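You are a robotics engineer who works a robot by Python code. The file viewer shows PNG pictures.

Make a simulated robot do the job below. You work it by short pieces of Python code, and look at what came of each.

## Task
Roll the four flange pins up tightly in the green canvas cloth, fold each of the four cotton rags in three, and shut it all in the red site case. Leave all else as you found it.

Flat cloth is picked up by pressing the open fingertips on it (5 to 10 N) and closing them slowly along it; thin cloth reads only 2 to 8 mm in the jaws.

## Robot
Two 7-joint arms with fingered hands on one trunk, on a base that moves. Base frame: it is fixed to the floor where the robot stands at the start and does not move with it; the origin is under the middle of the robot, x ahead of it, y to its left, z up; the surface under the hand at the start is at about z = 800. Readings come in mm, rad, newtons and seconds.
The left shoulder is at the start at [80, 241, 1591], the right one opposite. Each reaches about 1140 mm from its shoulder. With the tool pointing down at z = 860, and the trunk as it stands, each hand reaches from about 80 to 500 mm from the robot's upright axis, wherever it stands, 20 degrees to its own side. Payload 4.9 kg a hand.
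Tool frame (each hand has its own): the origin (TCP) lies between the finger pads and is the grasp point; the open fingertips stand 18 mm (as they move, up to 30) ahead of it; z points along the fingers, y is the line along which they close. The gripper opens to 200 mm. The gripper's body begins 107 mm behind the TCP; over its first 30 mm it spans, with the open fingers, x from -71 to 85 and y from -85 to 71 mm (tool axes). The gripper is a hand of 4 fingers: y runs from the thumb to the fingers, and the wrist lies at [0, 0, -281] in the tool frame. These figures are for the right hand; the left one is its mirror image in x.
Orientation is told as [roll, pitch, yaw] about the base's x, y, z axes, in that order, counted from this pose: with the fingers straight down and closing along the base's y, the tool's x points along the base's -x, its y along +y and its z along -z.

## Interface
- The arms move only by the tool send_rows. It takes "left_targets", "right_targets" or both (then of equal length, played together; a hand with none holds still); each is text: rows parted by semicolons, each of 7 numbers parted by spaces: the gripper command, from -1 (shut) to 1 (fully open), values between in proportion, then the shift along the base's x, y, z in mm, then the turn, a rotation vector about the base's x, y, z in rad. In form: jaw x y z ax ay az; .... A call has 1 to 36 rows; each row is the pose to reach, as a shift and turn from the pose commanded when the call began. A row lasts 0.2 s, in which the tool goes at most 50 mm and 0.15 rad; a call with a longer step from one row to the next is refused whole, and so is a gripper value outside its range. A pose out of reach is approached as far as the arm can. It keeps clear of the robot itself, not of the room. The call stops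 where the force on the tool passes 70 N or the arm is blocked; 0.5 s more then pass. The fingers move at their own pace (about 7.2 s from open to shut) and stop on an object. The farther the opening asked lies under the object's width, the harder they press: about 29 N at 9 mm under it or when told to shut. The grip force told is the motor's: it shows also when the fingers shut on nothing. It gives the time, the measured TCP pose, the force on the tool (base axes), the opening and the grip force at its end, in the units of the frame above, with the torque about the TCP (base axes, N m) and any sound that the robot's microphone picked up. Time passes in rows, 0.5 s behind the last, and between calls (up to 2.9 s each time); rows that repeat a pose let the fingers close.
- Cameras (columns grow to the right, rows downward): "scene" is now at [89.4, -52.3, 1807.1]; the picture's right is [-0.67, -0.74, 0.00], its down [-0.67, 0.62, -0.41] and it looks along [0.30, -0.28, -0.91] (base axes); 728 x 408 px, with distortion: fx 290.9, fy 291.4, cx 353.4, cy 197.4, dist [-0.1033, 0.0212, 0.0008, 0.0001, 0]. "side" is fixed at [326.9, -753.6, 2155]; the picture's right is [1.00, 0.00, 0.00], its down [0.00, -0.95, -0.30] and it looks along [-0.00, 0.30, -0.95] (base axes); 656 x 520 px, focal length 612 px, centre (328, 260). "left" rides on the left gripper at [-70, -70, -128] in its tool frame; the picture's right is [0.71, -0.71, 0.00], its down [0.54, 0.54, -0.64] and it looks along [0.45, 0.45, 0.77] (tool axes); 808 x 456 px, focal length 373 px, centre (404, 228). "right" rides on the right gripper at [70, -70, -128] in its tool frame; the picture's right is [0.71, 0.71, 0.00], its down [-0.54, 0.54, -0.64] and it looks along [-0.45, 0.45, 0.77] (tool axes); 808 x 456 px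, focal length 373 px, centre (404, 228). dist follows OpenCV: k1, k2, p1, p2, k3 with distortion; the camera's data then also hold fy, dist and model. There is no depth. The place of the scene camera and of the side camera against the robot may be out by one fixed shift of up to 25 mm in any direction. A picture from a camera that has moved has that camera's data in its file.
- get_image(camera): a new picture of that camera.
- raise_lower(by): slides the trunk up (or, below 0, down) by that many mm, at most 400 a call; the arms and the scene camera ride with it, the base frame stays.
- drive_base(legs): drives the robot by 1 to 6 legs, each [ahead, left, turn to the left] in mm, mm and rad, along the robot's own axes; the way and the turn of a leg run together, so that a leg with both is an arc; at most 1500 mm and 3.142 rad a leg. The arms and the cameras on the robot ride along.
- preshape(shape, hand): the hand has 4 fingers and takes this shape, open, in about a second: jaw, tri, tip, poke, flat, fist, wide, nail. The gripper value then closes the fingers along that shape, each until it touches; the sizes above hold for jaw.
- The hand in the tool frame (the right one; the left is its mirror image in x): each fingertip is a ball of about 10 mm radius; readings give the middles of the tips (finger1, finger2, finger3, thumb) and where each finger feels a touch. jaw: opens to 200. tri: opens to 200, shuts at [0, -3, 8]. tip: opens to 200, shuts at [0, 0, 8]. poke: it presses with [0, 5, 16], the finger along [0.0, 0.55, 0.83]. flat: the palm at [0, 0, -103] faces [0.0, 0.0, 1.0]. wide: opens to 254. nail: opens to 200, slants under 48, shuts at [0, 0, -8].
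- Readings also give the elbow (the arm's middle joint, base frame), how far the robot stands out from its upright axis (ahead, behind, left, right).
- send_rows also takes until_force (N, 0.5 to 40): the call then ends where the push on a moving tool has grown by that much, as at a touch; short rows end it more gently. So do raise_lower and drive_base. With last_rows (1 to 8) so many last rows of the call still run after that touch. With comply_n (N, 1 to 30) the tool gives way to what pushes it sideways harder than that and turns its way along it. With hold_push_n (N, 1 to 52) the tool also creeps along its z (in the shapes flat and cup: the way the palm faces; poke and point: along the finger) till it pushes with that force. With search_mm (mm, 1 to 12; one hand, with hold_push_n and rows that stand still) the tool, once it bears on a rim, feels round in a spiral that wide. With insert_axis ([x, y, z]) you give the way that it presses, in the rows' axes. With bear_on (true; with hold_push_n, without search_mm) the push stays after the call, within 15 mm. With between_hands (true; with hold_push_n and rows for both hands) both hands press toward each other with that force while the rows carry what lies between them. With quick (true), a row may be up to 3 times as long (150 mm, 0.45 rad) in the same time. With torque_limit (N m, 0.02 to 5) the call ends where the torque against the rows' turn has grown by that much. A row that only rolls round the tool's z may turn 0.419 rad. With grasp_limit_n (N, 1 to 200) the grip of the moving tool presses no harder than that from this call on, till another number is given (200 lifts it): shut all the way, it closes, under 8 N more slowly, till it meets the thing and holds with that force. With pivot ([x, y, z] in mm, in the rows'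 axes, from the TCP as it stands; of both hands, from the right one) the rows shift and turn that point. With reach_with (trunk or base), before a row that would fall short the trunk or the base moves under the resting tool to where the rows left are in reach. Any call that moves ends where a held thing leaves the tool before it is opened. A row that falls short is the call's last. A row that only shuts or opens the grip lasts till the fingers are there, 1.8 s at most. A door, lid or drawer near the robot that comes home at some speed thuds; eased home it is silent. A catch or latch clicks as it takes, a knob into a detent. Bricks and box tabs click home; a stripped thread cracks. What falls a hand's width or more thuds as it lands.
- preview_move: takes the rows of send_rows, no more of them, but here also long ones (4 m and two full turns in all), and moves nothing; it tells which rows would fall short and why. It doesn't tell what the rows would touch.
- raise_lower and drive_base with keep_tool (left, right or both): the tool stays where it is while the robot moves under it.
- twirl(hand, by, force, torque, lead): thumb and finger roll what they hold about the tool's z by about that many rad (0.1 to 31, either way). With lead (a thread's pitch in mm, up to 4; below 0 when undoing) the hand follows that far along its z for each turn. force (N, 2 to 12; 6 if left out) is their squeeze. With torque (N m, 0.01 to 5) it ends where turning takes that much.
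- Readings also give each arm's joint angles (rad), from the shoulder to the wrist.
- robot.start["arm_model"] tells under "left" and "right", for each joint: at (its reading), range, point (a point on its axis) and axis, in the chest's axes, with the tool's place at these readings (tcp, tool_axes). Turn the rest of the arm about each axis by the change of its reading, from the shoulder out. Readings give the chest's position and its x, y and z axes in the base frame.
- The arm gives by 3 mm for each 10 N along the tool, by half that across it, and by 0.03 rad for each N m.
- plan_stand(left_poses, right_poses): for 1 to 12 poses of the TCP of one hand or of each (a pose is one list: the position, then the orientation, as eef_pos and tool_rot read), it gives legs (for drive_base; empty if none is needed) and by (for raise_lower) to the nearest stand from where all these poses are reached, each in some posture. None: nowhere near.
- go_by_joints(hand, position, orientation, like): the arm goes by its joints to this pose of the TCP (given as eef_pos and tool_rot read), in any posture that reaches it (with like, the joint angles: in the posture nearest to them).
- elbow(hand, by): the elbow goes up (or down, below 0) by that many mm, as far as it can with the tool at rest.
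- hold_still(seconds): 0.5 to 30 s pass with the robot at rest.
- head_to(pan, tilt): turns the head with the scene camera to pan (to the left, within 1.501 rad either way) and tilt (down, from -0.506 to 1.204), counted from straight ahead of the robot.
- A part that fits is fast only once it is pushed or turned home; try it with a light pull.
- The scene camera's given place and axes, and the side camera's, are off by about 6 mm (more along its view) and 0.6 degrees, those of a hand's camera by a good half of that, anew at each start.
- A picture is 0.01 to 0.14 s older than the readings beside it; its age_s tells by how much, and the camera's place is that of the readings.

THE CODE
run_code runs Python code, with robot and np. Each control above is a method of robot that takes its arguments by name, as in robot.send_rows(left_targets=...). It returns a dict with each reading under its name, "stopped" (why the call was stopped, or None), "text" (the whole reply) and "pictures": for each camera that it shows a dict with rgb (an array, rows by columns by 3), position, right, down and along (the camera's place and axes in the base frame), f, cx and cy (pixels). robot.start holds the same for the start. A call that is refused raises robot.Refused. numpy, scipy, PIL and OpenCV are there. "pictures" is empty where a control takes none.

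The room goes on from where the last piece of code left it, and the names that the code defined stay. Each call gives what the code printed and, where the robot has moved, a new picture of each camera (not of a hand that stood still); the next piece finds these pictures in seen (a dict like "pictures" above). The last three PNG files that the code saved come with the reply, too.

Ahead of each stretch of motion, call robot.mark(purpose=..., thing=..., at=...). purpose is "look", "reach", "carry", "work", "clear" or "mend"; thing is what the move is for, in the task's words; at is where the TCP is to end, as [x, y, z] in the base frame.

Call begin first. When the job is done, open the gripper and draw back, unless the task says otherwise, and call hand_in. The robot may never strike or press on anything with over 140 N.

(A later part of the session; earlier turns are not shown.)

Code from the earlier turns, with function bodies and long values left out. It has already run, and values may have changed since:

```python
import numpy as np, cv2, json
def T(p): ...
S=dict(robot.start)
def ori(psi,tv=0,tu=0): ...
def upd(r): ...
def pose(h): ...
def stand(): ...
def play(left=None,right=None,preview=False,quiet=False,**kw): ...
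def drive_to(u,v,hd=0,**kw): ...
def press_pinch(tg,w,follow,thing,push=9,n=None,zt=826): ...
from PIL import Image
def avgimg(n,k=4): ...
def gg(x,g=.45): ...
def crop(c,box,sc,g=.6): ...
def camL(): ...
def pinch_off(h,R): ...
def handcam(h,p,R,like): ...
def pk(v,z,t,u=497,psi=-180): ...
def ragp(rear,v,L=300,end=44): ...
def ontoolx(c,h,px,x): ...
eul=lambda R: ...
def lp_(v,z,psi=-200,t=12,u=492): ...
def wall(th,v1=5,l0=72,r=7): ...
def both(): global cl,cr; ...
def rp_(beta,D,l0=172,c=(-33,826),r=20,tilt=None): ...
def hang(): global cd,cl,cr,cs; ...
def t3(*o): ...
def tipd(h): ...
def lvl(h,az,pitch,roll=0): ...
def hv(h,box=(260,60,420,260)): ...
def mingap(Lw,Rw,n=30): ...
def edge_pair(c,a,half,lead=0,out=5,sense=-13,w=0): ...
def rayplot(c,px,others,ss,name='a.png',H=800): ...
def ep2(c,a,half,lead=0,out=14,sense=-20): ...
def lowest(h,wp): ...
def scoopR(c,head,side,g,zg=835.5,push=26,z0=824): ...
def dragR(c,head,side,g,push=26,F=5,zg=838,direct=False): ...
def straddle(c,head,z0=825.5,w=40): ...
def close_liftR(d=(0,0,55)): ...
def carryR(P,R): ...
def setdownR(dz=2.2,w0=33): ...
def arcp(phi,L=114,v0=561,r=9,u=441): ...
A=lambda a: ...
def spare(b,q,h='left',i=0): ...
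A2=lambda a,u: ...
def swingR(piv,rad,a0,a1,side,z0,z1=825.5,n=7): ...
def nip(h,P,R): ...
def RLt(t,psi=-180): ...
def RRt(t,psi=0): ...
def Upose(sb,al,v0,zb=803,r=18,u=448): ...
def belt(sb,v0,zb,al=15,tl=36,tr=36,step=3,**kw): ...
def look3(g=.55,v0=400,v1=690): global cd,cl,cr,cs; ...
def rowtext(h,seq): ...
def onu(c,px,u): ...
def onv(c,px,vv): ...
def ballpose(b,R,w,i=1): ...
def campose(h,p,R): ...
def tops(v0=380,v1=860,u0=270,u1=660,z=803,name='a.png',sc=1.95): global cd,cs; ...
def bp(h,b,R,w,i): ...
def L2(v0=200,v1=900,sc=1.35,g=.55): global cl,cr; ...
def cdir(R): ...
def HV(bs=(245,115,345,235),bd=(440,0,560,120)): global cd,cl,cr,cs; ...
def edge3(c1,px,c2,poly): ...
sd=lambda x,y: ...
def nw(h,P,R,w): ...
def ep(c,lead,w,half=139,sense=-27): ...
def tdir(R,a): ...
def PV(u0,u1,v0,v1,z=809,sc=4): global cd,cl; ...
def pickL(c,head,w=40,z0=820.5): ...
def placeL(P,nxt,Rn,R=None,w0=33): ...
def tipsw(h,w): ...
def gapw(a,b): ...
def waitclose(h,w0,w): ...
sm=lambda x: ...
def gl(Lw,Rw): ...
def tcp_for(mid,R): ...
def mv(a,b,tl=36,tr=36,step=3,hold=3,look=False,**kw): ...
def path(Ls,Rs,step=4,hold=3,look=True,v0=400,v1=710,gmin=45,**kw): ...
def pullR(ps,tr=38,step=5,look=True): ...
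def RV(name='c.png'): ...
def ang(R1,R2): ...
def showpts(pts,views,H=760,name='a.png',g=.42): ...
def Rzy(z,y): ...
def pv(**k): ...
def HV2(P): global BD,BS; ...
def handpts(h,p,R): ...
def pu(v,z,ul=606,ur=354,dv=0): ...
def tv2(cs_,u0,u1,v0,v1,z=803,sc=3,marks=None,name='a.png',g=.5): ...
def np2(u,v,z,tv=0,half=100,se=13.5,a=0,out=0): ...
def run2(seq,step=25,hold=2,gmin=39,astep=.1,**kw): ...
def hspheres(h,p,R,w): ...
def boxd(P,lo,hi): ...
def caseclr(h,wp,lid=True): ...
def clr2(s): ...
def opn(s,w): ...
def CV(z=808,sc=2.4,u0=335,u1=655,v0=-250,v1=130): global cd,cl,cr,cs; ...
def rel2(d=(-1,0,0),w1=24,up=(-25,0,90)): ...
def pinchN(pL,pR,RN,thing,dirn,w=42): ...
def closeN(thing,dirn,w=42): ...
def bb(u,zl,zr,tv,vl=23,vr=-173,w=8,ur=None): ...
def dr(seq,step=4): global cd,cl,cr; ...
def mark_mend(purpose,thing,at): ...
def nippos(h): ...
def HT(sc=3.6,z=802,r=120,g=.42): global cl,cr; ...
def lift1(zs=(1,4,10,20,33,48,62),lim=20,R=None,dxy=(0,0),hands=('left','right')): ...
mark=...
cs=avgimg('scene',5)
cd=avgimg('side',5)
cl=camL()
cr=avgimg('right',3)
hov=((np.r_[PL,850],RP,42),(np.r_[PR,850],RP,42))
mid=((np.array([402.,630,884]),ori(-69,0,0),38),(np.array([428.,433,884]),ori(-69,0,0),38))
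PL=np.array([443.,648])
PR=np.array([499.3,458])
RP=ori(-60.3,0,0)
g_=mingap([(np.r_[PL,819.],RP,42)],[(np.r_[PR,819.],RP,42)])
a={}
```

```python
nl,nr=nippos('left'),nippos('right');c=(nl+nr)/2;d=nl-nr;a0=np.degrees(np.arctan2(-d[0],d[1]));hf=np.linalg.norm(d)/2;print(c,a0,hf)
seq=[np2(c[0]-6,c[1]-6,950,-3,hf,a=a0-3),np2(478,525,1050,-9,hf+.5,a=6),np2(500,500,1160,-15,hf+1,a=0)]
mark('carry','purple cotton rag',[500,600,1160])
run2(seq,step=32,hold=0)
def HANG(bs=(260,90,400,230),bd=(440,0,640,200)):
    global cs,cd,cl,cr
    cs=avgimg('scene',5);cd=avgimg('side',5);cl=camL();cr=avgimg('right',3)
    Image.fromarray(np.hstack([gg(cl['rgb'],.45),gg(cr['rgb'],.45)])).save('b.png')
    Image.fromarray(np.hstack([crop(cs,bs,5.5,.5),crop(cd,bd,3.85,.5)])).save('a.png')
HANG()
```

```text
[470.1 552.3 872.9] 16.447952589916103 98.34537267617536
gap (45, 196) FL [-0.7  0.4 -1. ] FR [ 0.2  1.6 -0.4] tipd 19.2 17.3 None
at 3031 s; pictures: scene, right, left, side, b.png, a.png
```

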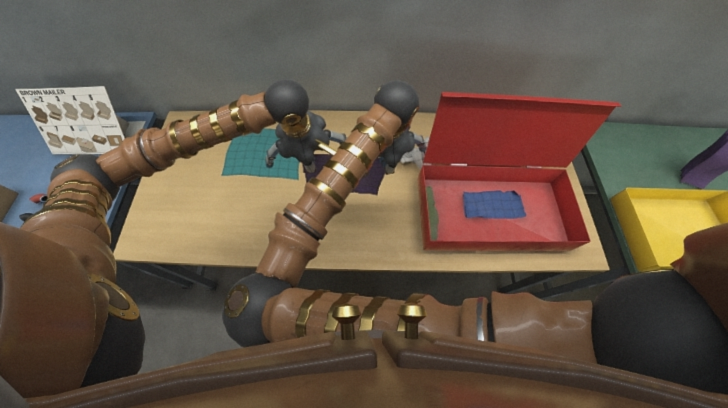

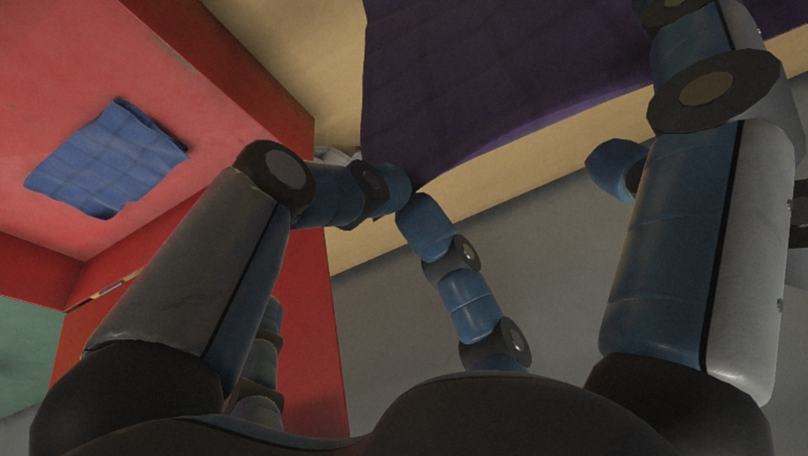

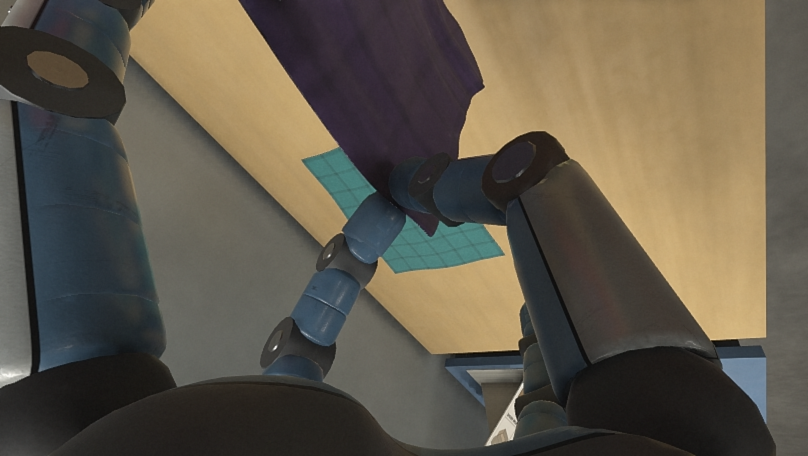

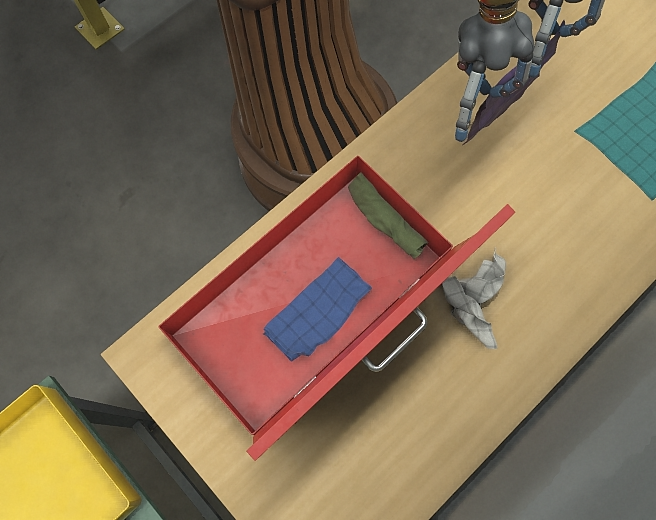

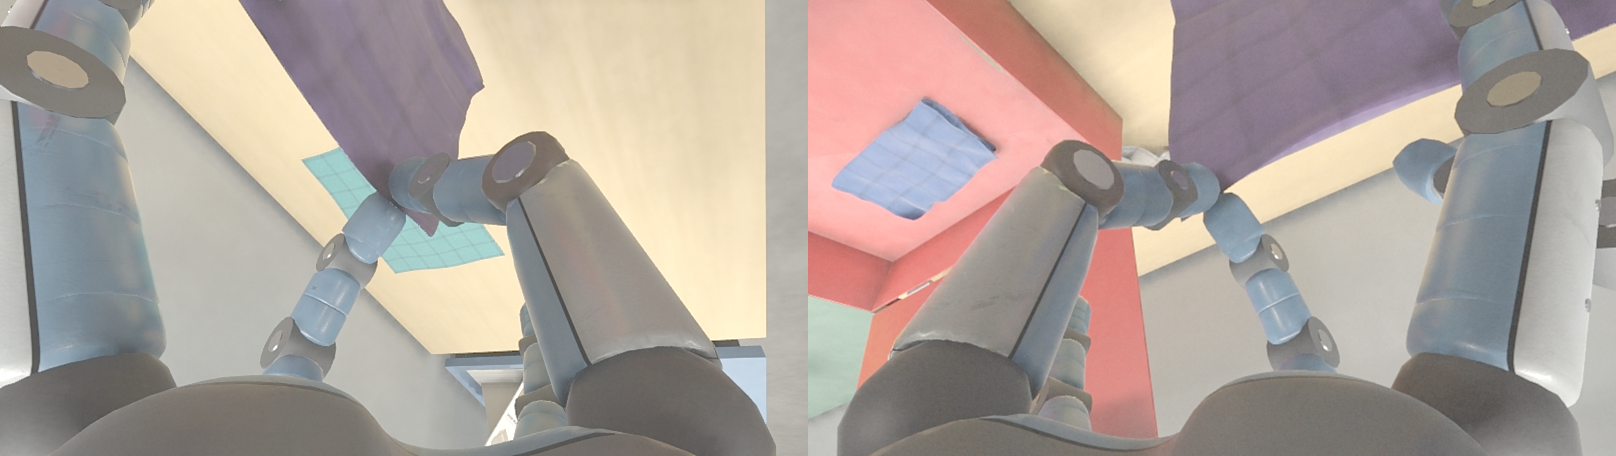

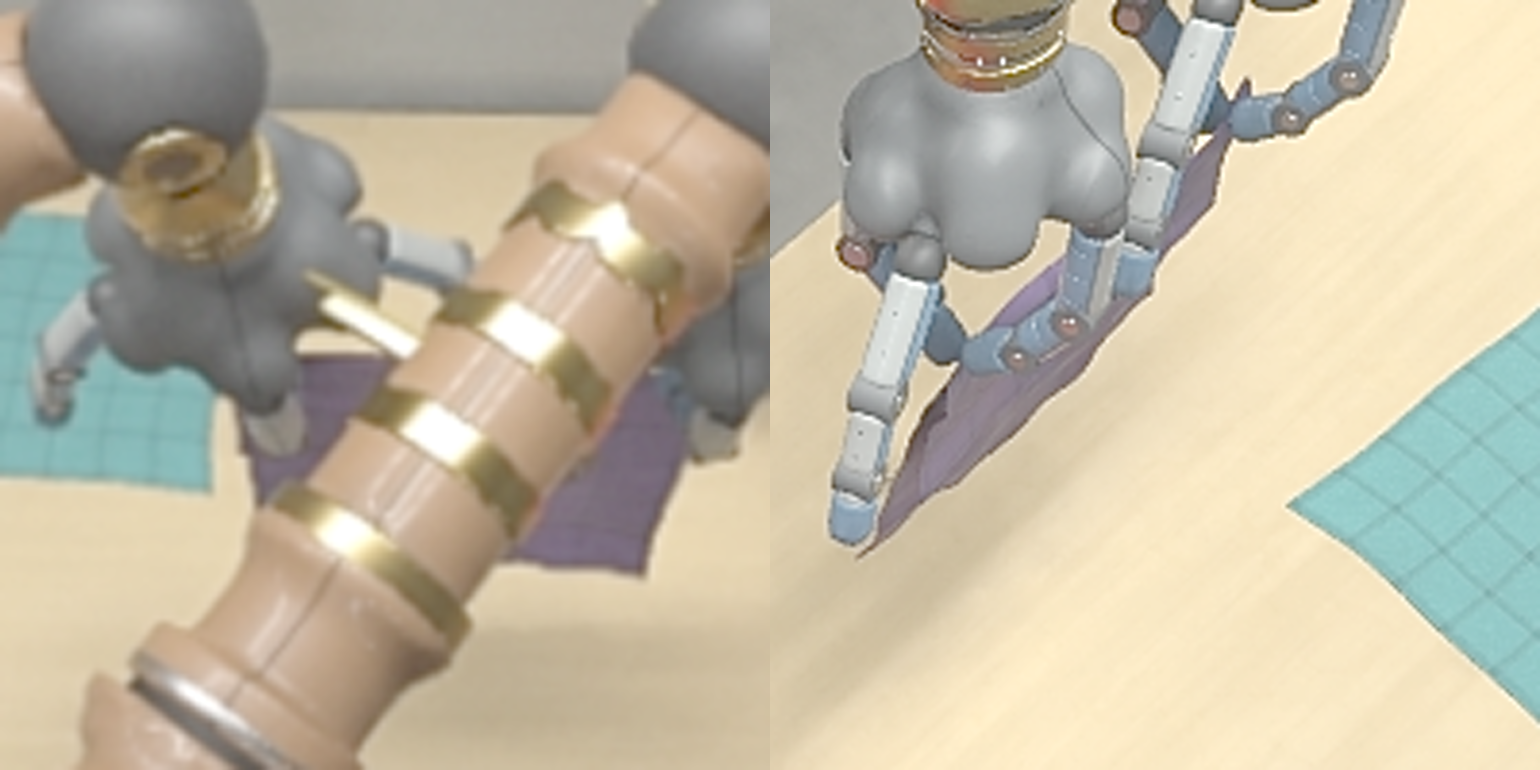

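```python
t3((cs,(376.9,194.7)),(cd,(462.9,144.7)))
mark('carry','purple cotton rag',[500,30,1160])
r=robot.elbow(hand='right',by=-230);upd(r);print(r['text'][:300]);print(T(S['right_elbow']),tipd('left'),tipd('right'))
drive_to(-47,-118,0)
print(stand(),nippos('left'),nippos('right'),tipd('left'),tipd('right'))
HANG(bs=(260,90,400,230),bd=(190,170,390,370))
```

```text
[496. 398. 938.] [1.2, 1.2]
time: 3032.8
left_eef_pos: [780.0, 45.8, 1162.9]
left_tool_rot: [0.253, -0.068, -2.155]
left_force: [-0.3, 0.3, -1.8]
left_wrist_torque: [0.18, 0.11, 0.04]
left_width: 17.6
left_grasp_force: 20.5
left_shape: tip
left_fingertips: [[-116.0, -0.4, 6.1], [0.9, 8.1, 2.3], [115.7, -0.7, 5.8], [-0.3, -10.9
[  82.6  409.4 1201. ] 19.2 17.3
left T [ 527.7    6.  1163.2] psi,tv,tu [-78.  -15.4  -0.4] F [-0.9  0.5 -1.4] w 17.6 g 19.9 q [0.89, 1.08, -1.73, 2.22, 0.82, -1.66, 1.5]
right T [ 521.7 -194.9 1162.9] psi,tv,tu [-78.  -14.9  -0.4] F [-0.2  0.9  0. ] w 16.4 g 19.9 q [-1.42, 0.44, 1.22, 2.17, -0.51, -2.0, -0.32]
t 3036.9 stand [ -42.9 -123.7   -0.3 1600.3]
(np.float64(-42.9449091647678), np.float64(-123.73946329619278), np.float64(-0.2971307597536707), 1600.3) [ 526.7    6.1 1159.3] [ 521.4 -194.3 1159.8] 18.2 17.3
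at 3037 s; pictures: scene, right, left, side, b.png, a.png
```

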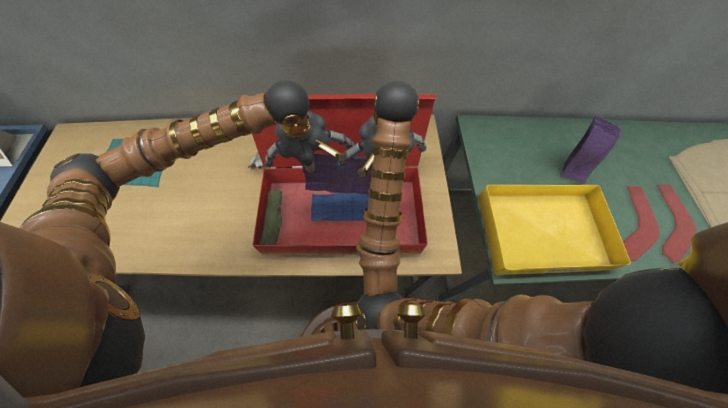

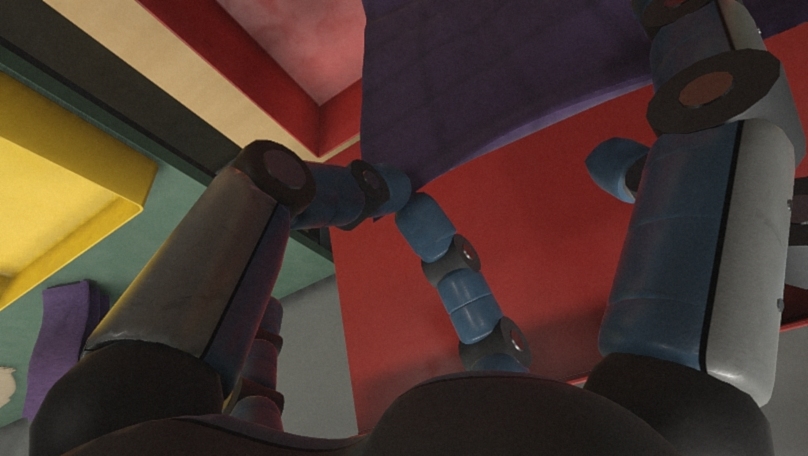

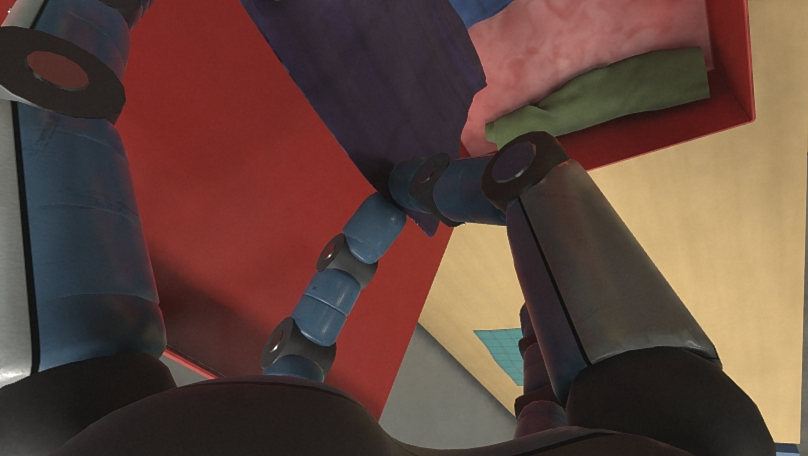

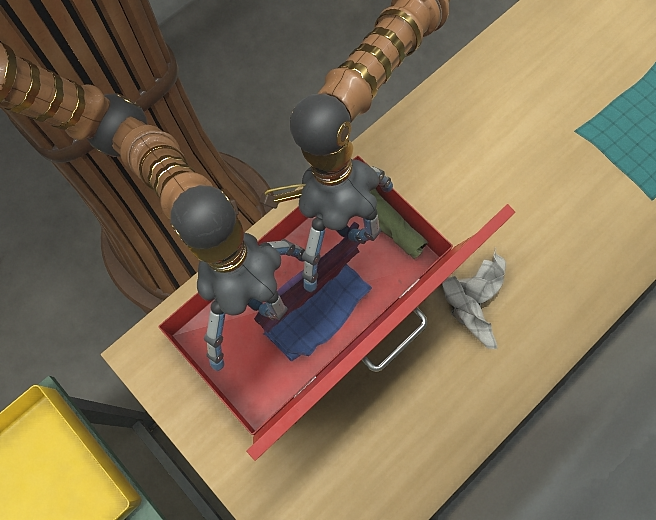

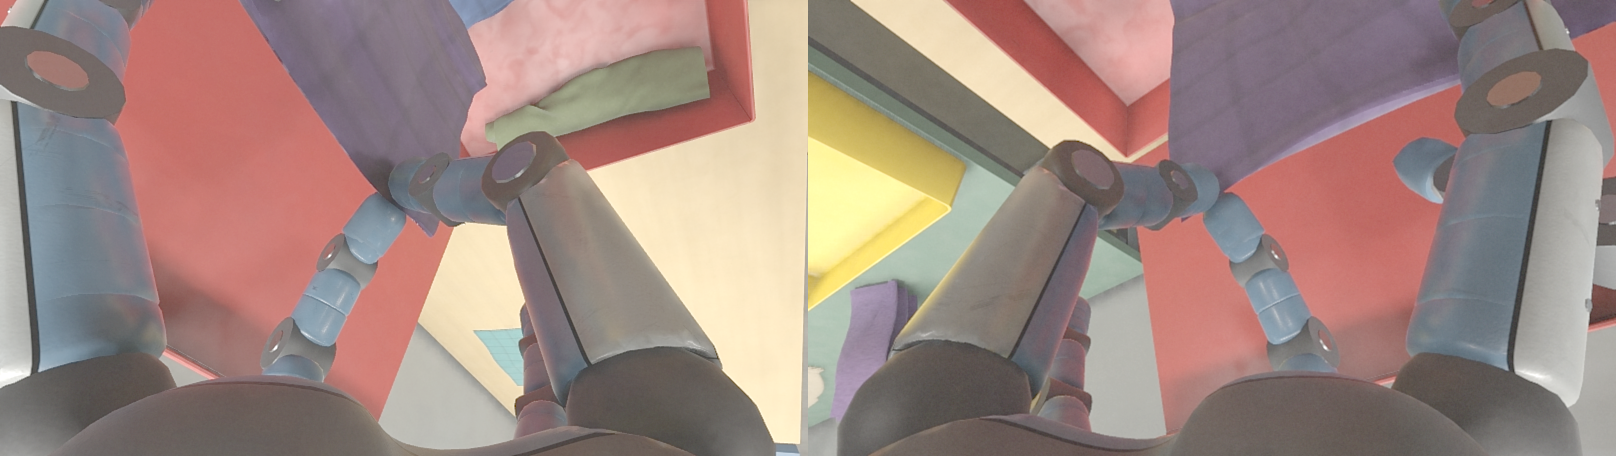

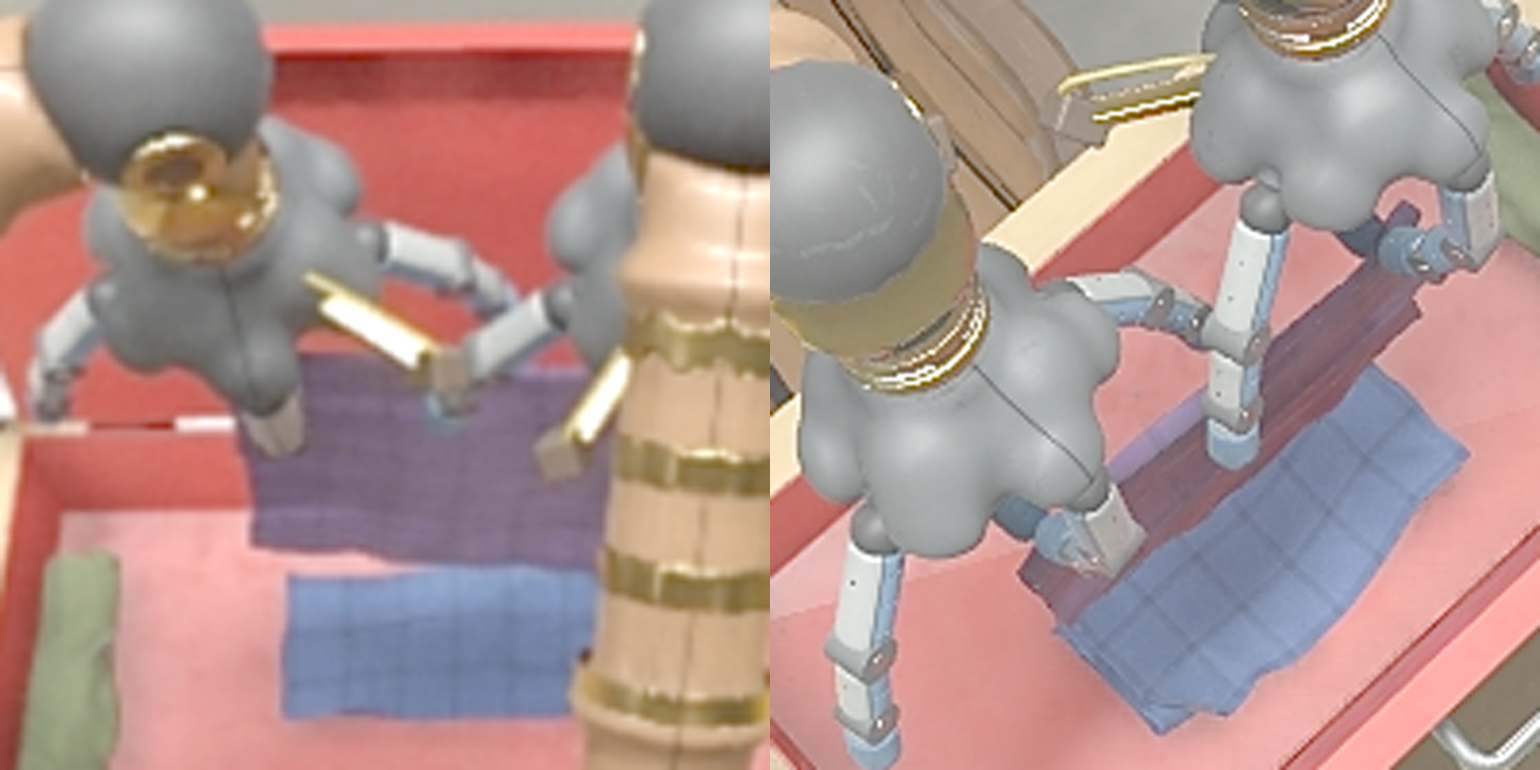

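```python
t3((cs,(305.8,189.1)),(cl,(486,86)),(cd,(358.8,251.8)))
t3((cs,(305.8,189.1)),(cl,(486,86)))
Image.fromarray(np.hstack([crop(cd,(240,280,310,350),12,.4),crop(cd,(320,210,390,280),12,.4)])).save('a.png')
```

```text
[522.  48. 968.] [4.7, 6.6, 3.1]
[511.  41. 992.] [3.2, 3.2]
at 3037 s; pictures: a.png
```

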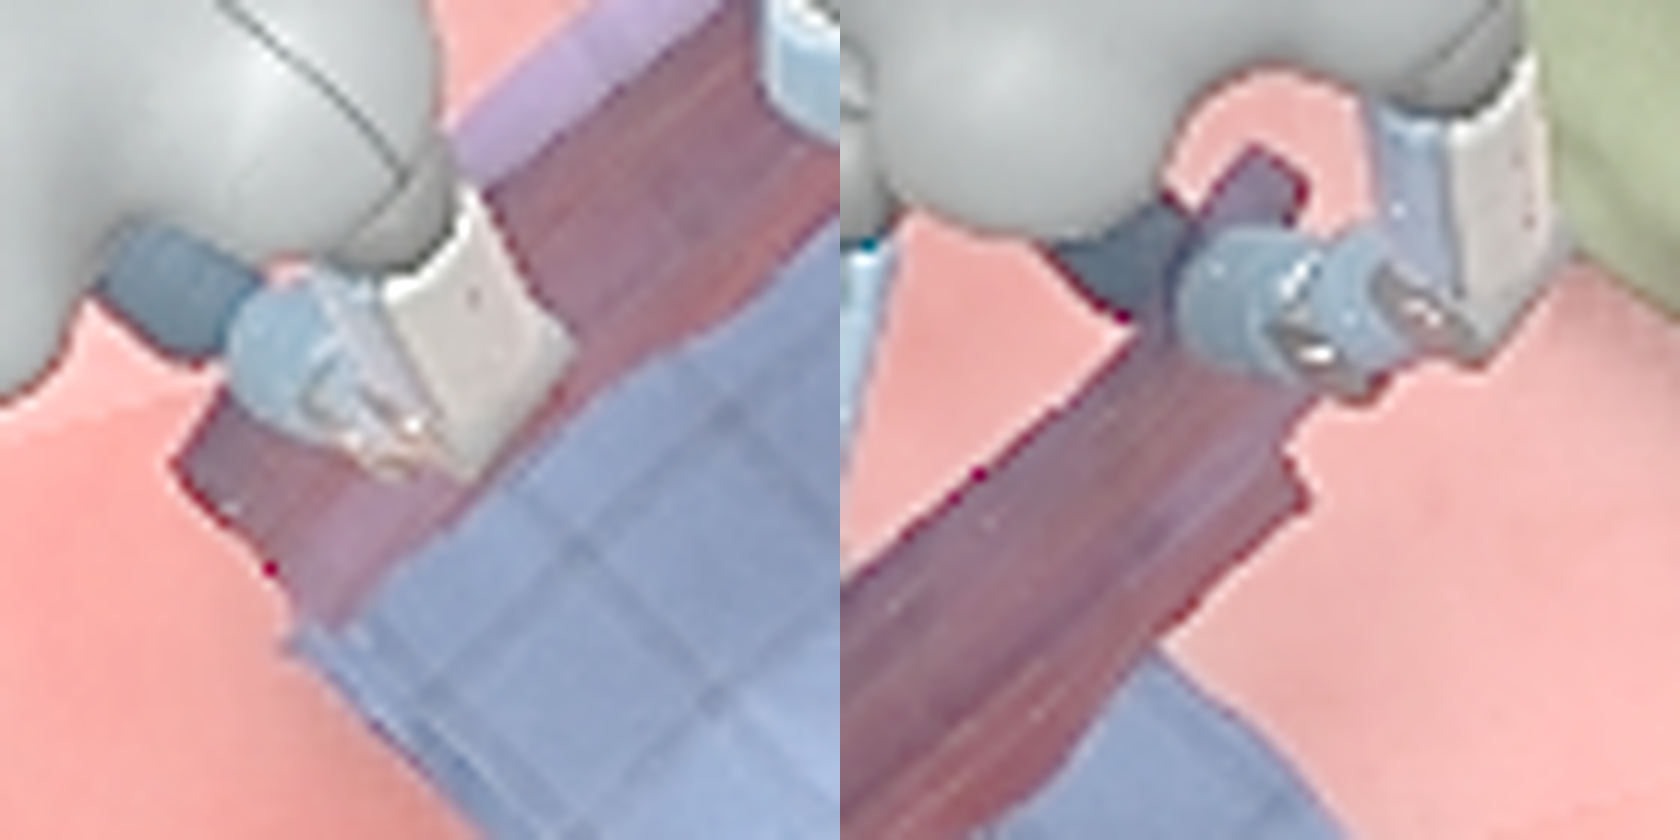

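```python
def tl(s,dz): return ((s[0][0]+[0,0,-dz],s[0][1],s[0][2]),(s[1][0]+[0,0,dz],s[1][1],s[1][2]))
vc=-85;hf=100
seq=[tl(np2(474,vc,1072,-20,hf),8),tl(np2(482,vc,1027,-22,hf),8),tl(np2(520,vc,985,-26,hf),7),tl(np2(560,vc,954,-32,hf),6),tl(np2(593,vc,931,-38,hf),5)]
print([clr2(s) for s in seq])
mark('work','purple cotton rag',[593,15,935])
run2(seq,step=20,hold=1)
CV(z=812)
```

```text
[{'lid': 144, 'skirt': 149, 'left': 156}, {'left': 118, 'front': 126, 'right': 131}, {'left': 90, 'lid': 92, 'right': 93}, {'lid': 56, 'skirt': 59, 'back': 60}, {'lid': 22, 'back': 24, 'skirt': 40}]
gap (41, 200) FL [-0.9 -0.4 -0.1] FR [-1.2  1.7  1.6] tipd 18.8 16.3 None
at 3042 s; pictures: scene, right, left, side, a.png, b.png
```

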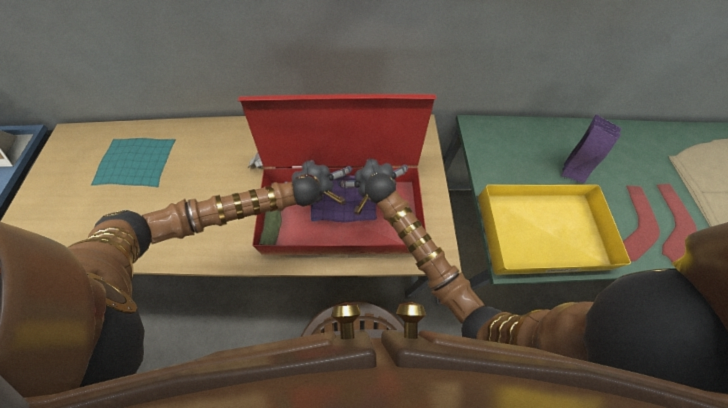

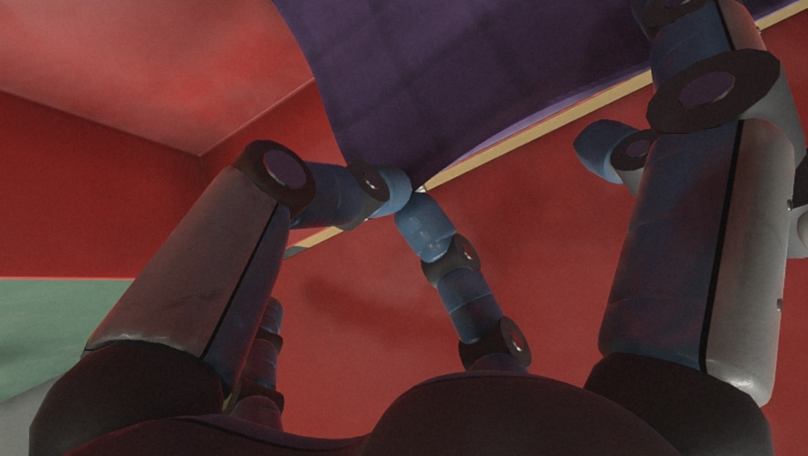

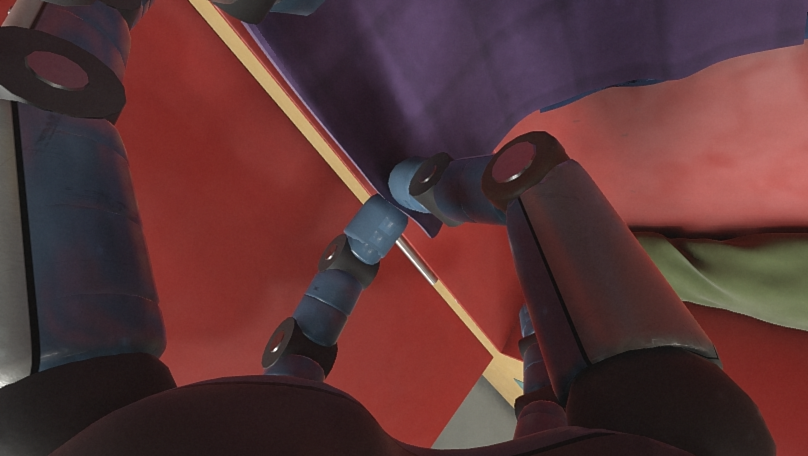

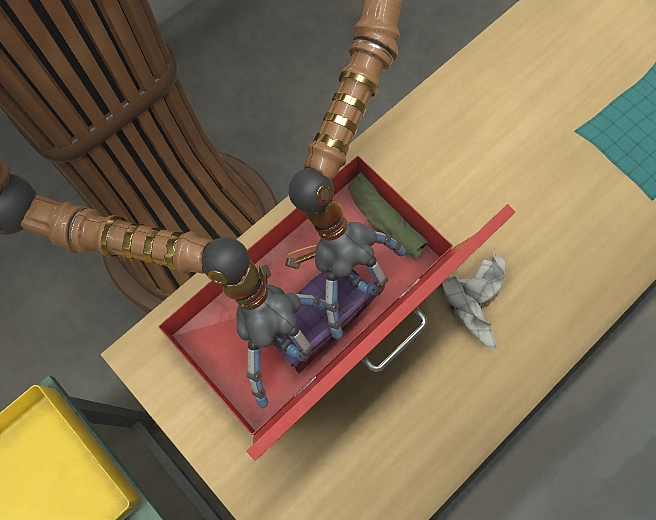

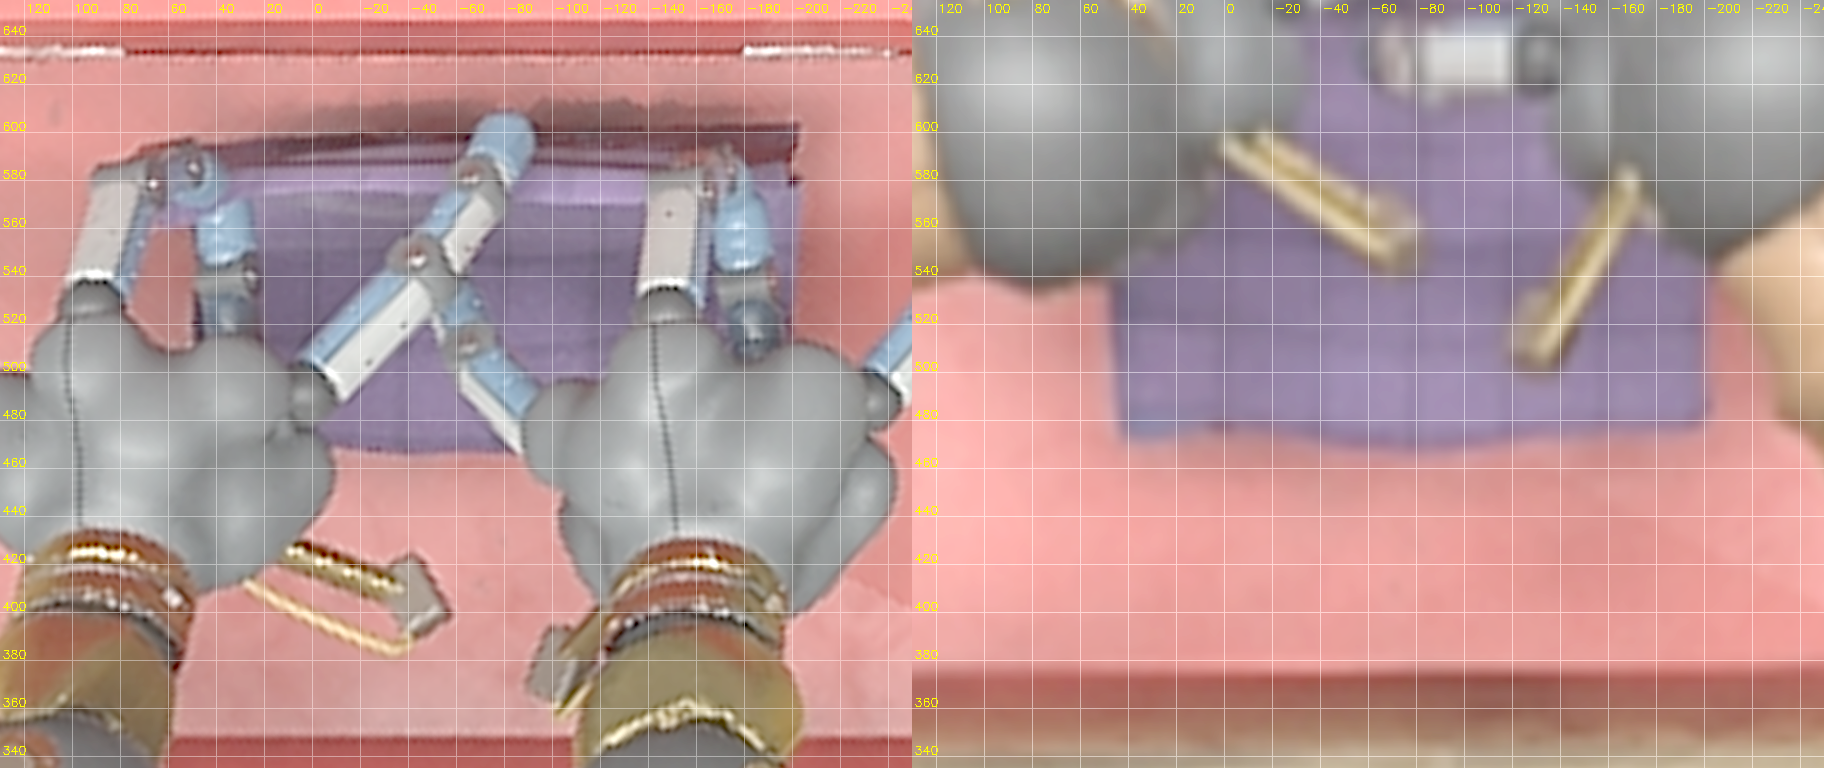

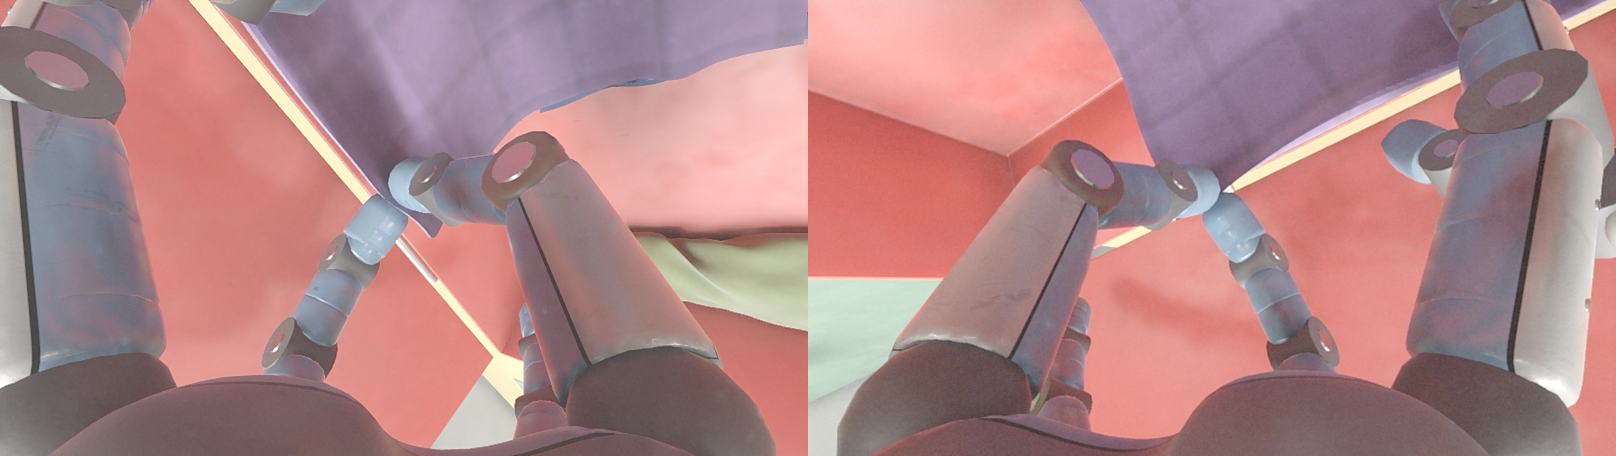

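```python
seq=[tl(np2(561,vc,921,-33,hf),5),tl(np2(532,vc,897,-27,hf),4),tl(np2(511,vc,870,-21,hf),2),tl(np2(499,vc,846,-17,hf),0)]
print([clr2(s) for s in seq])
mark('work','purple cotton rag',[499,15,850])
run2(seq,step=16,hold=1)
CV(z=818)
```

```text
[{'back': 39, 'right': 43, 'roll': 46}, {'roll': 28, 'right': 33, 'back': 62}, {'roll': 14, 'right': 33, 'floor': 41}, {'roll': 13, 'floor': 21, 'front': 32}]
gap (42, 200) FL [-0.8  0.9 -1.1] FR [ 0.6  1.6 -0.4] tipd 19.7 16.3 None
at 3045 s; pictures: scene, right, left, side, a.png, b.png
```

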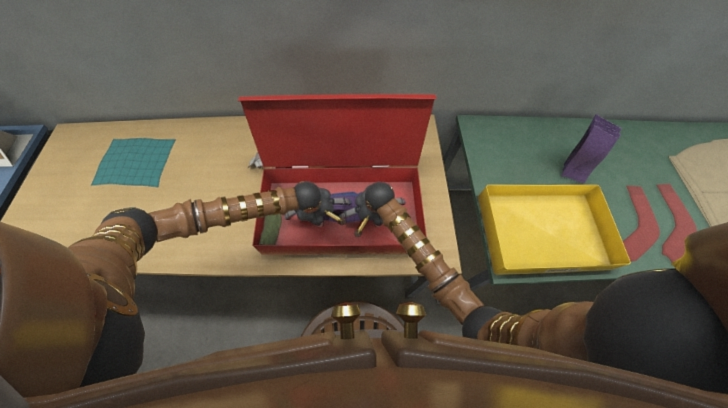

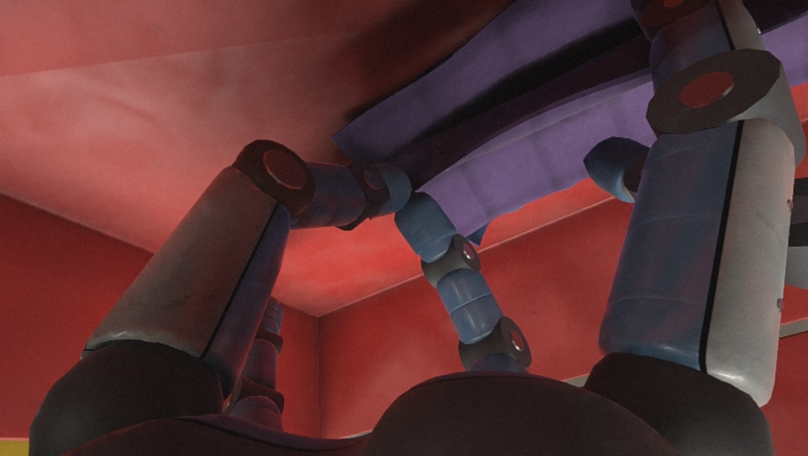

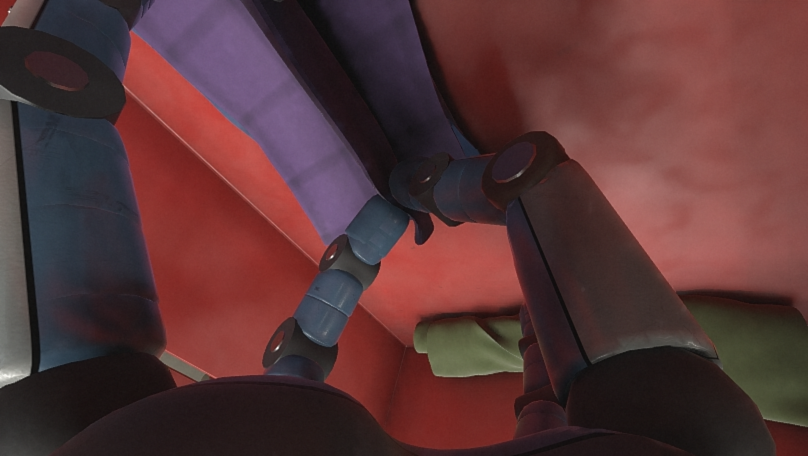

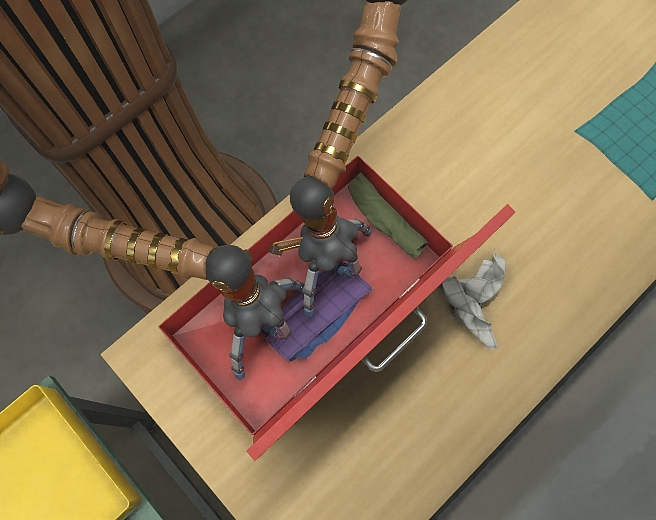

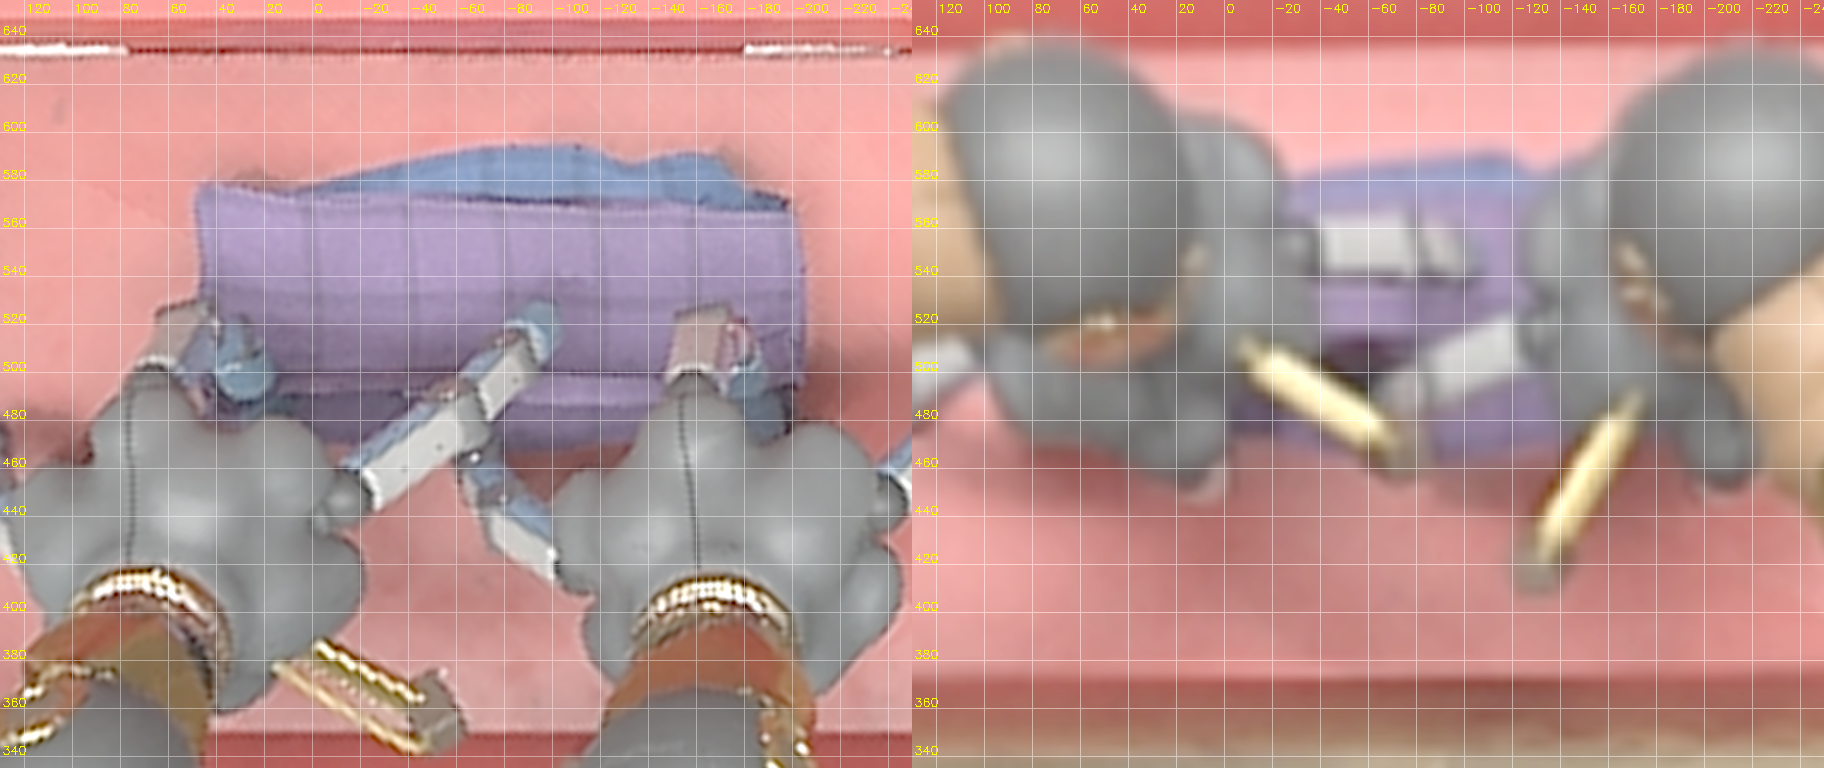

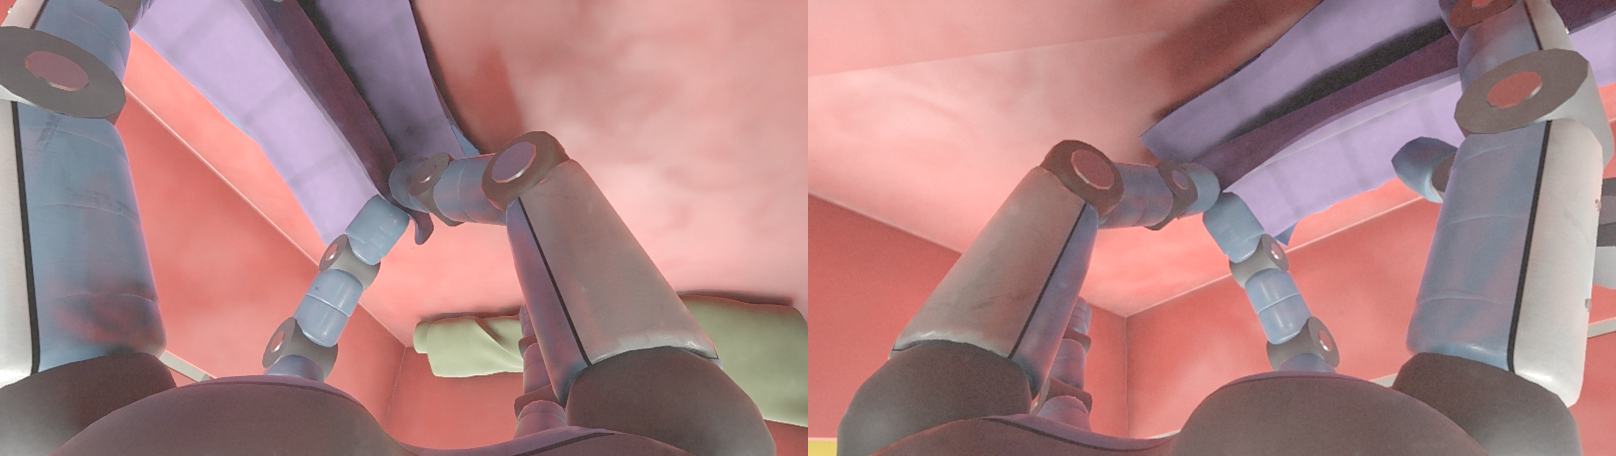

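```python
mark('clear','purple cotton rag',[460,15,965])
rel2()
CV(z=818)
```

```text
[{'roll': -6, 'right': 5, 'floor': 23}, {'roll': -1, 'right': 5, 'floor': 27}, {'right': 5, 'roll': 17, 'front': 39}, {'right': 27, 'front': 39, 'left': 48}]
at 3048 s; pictures: scene, right, left, side, a.png, b.png
```

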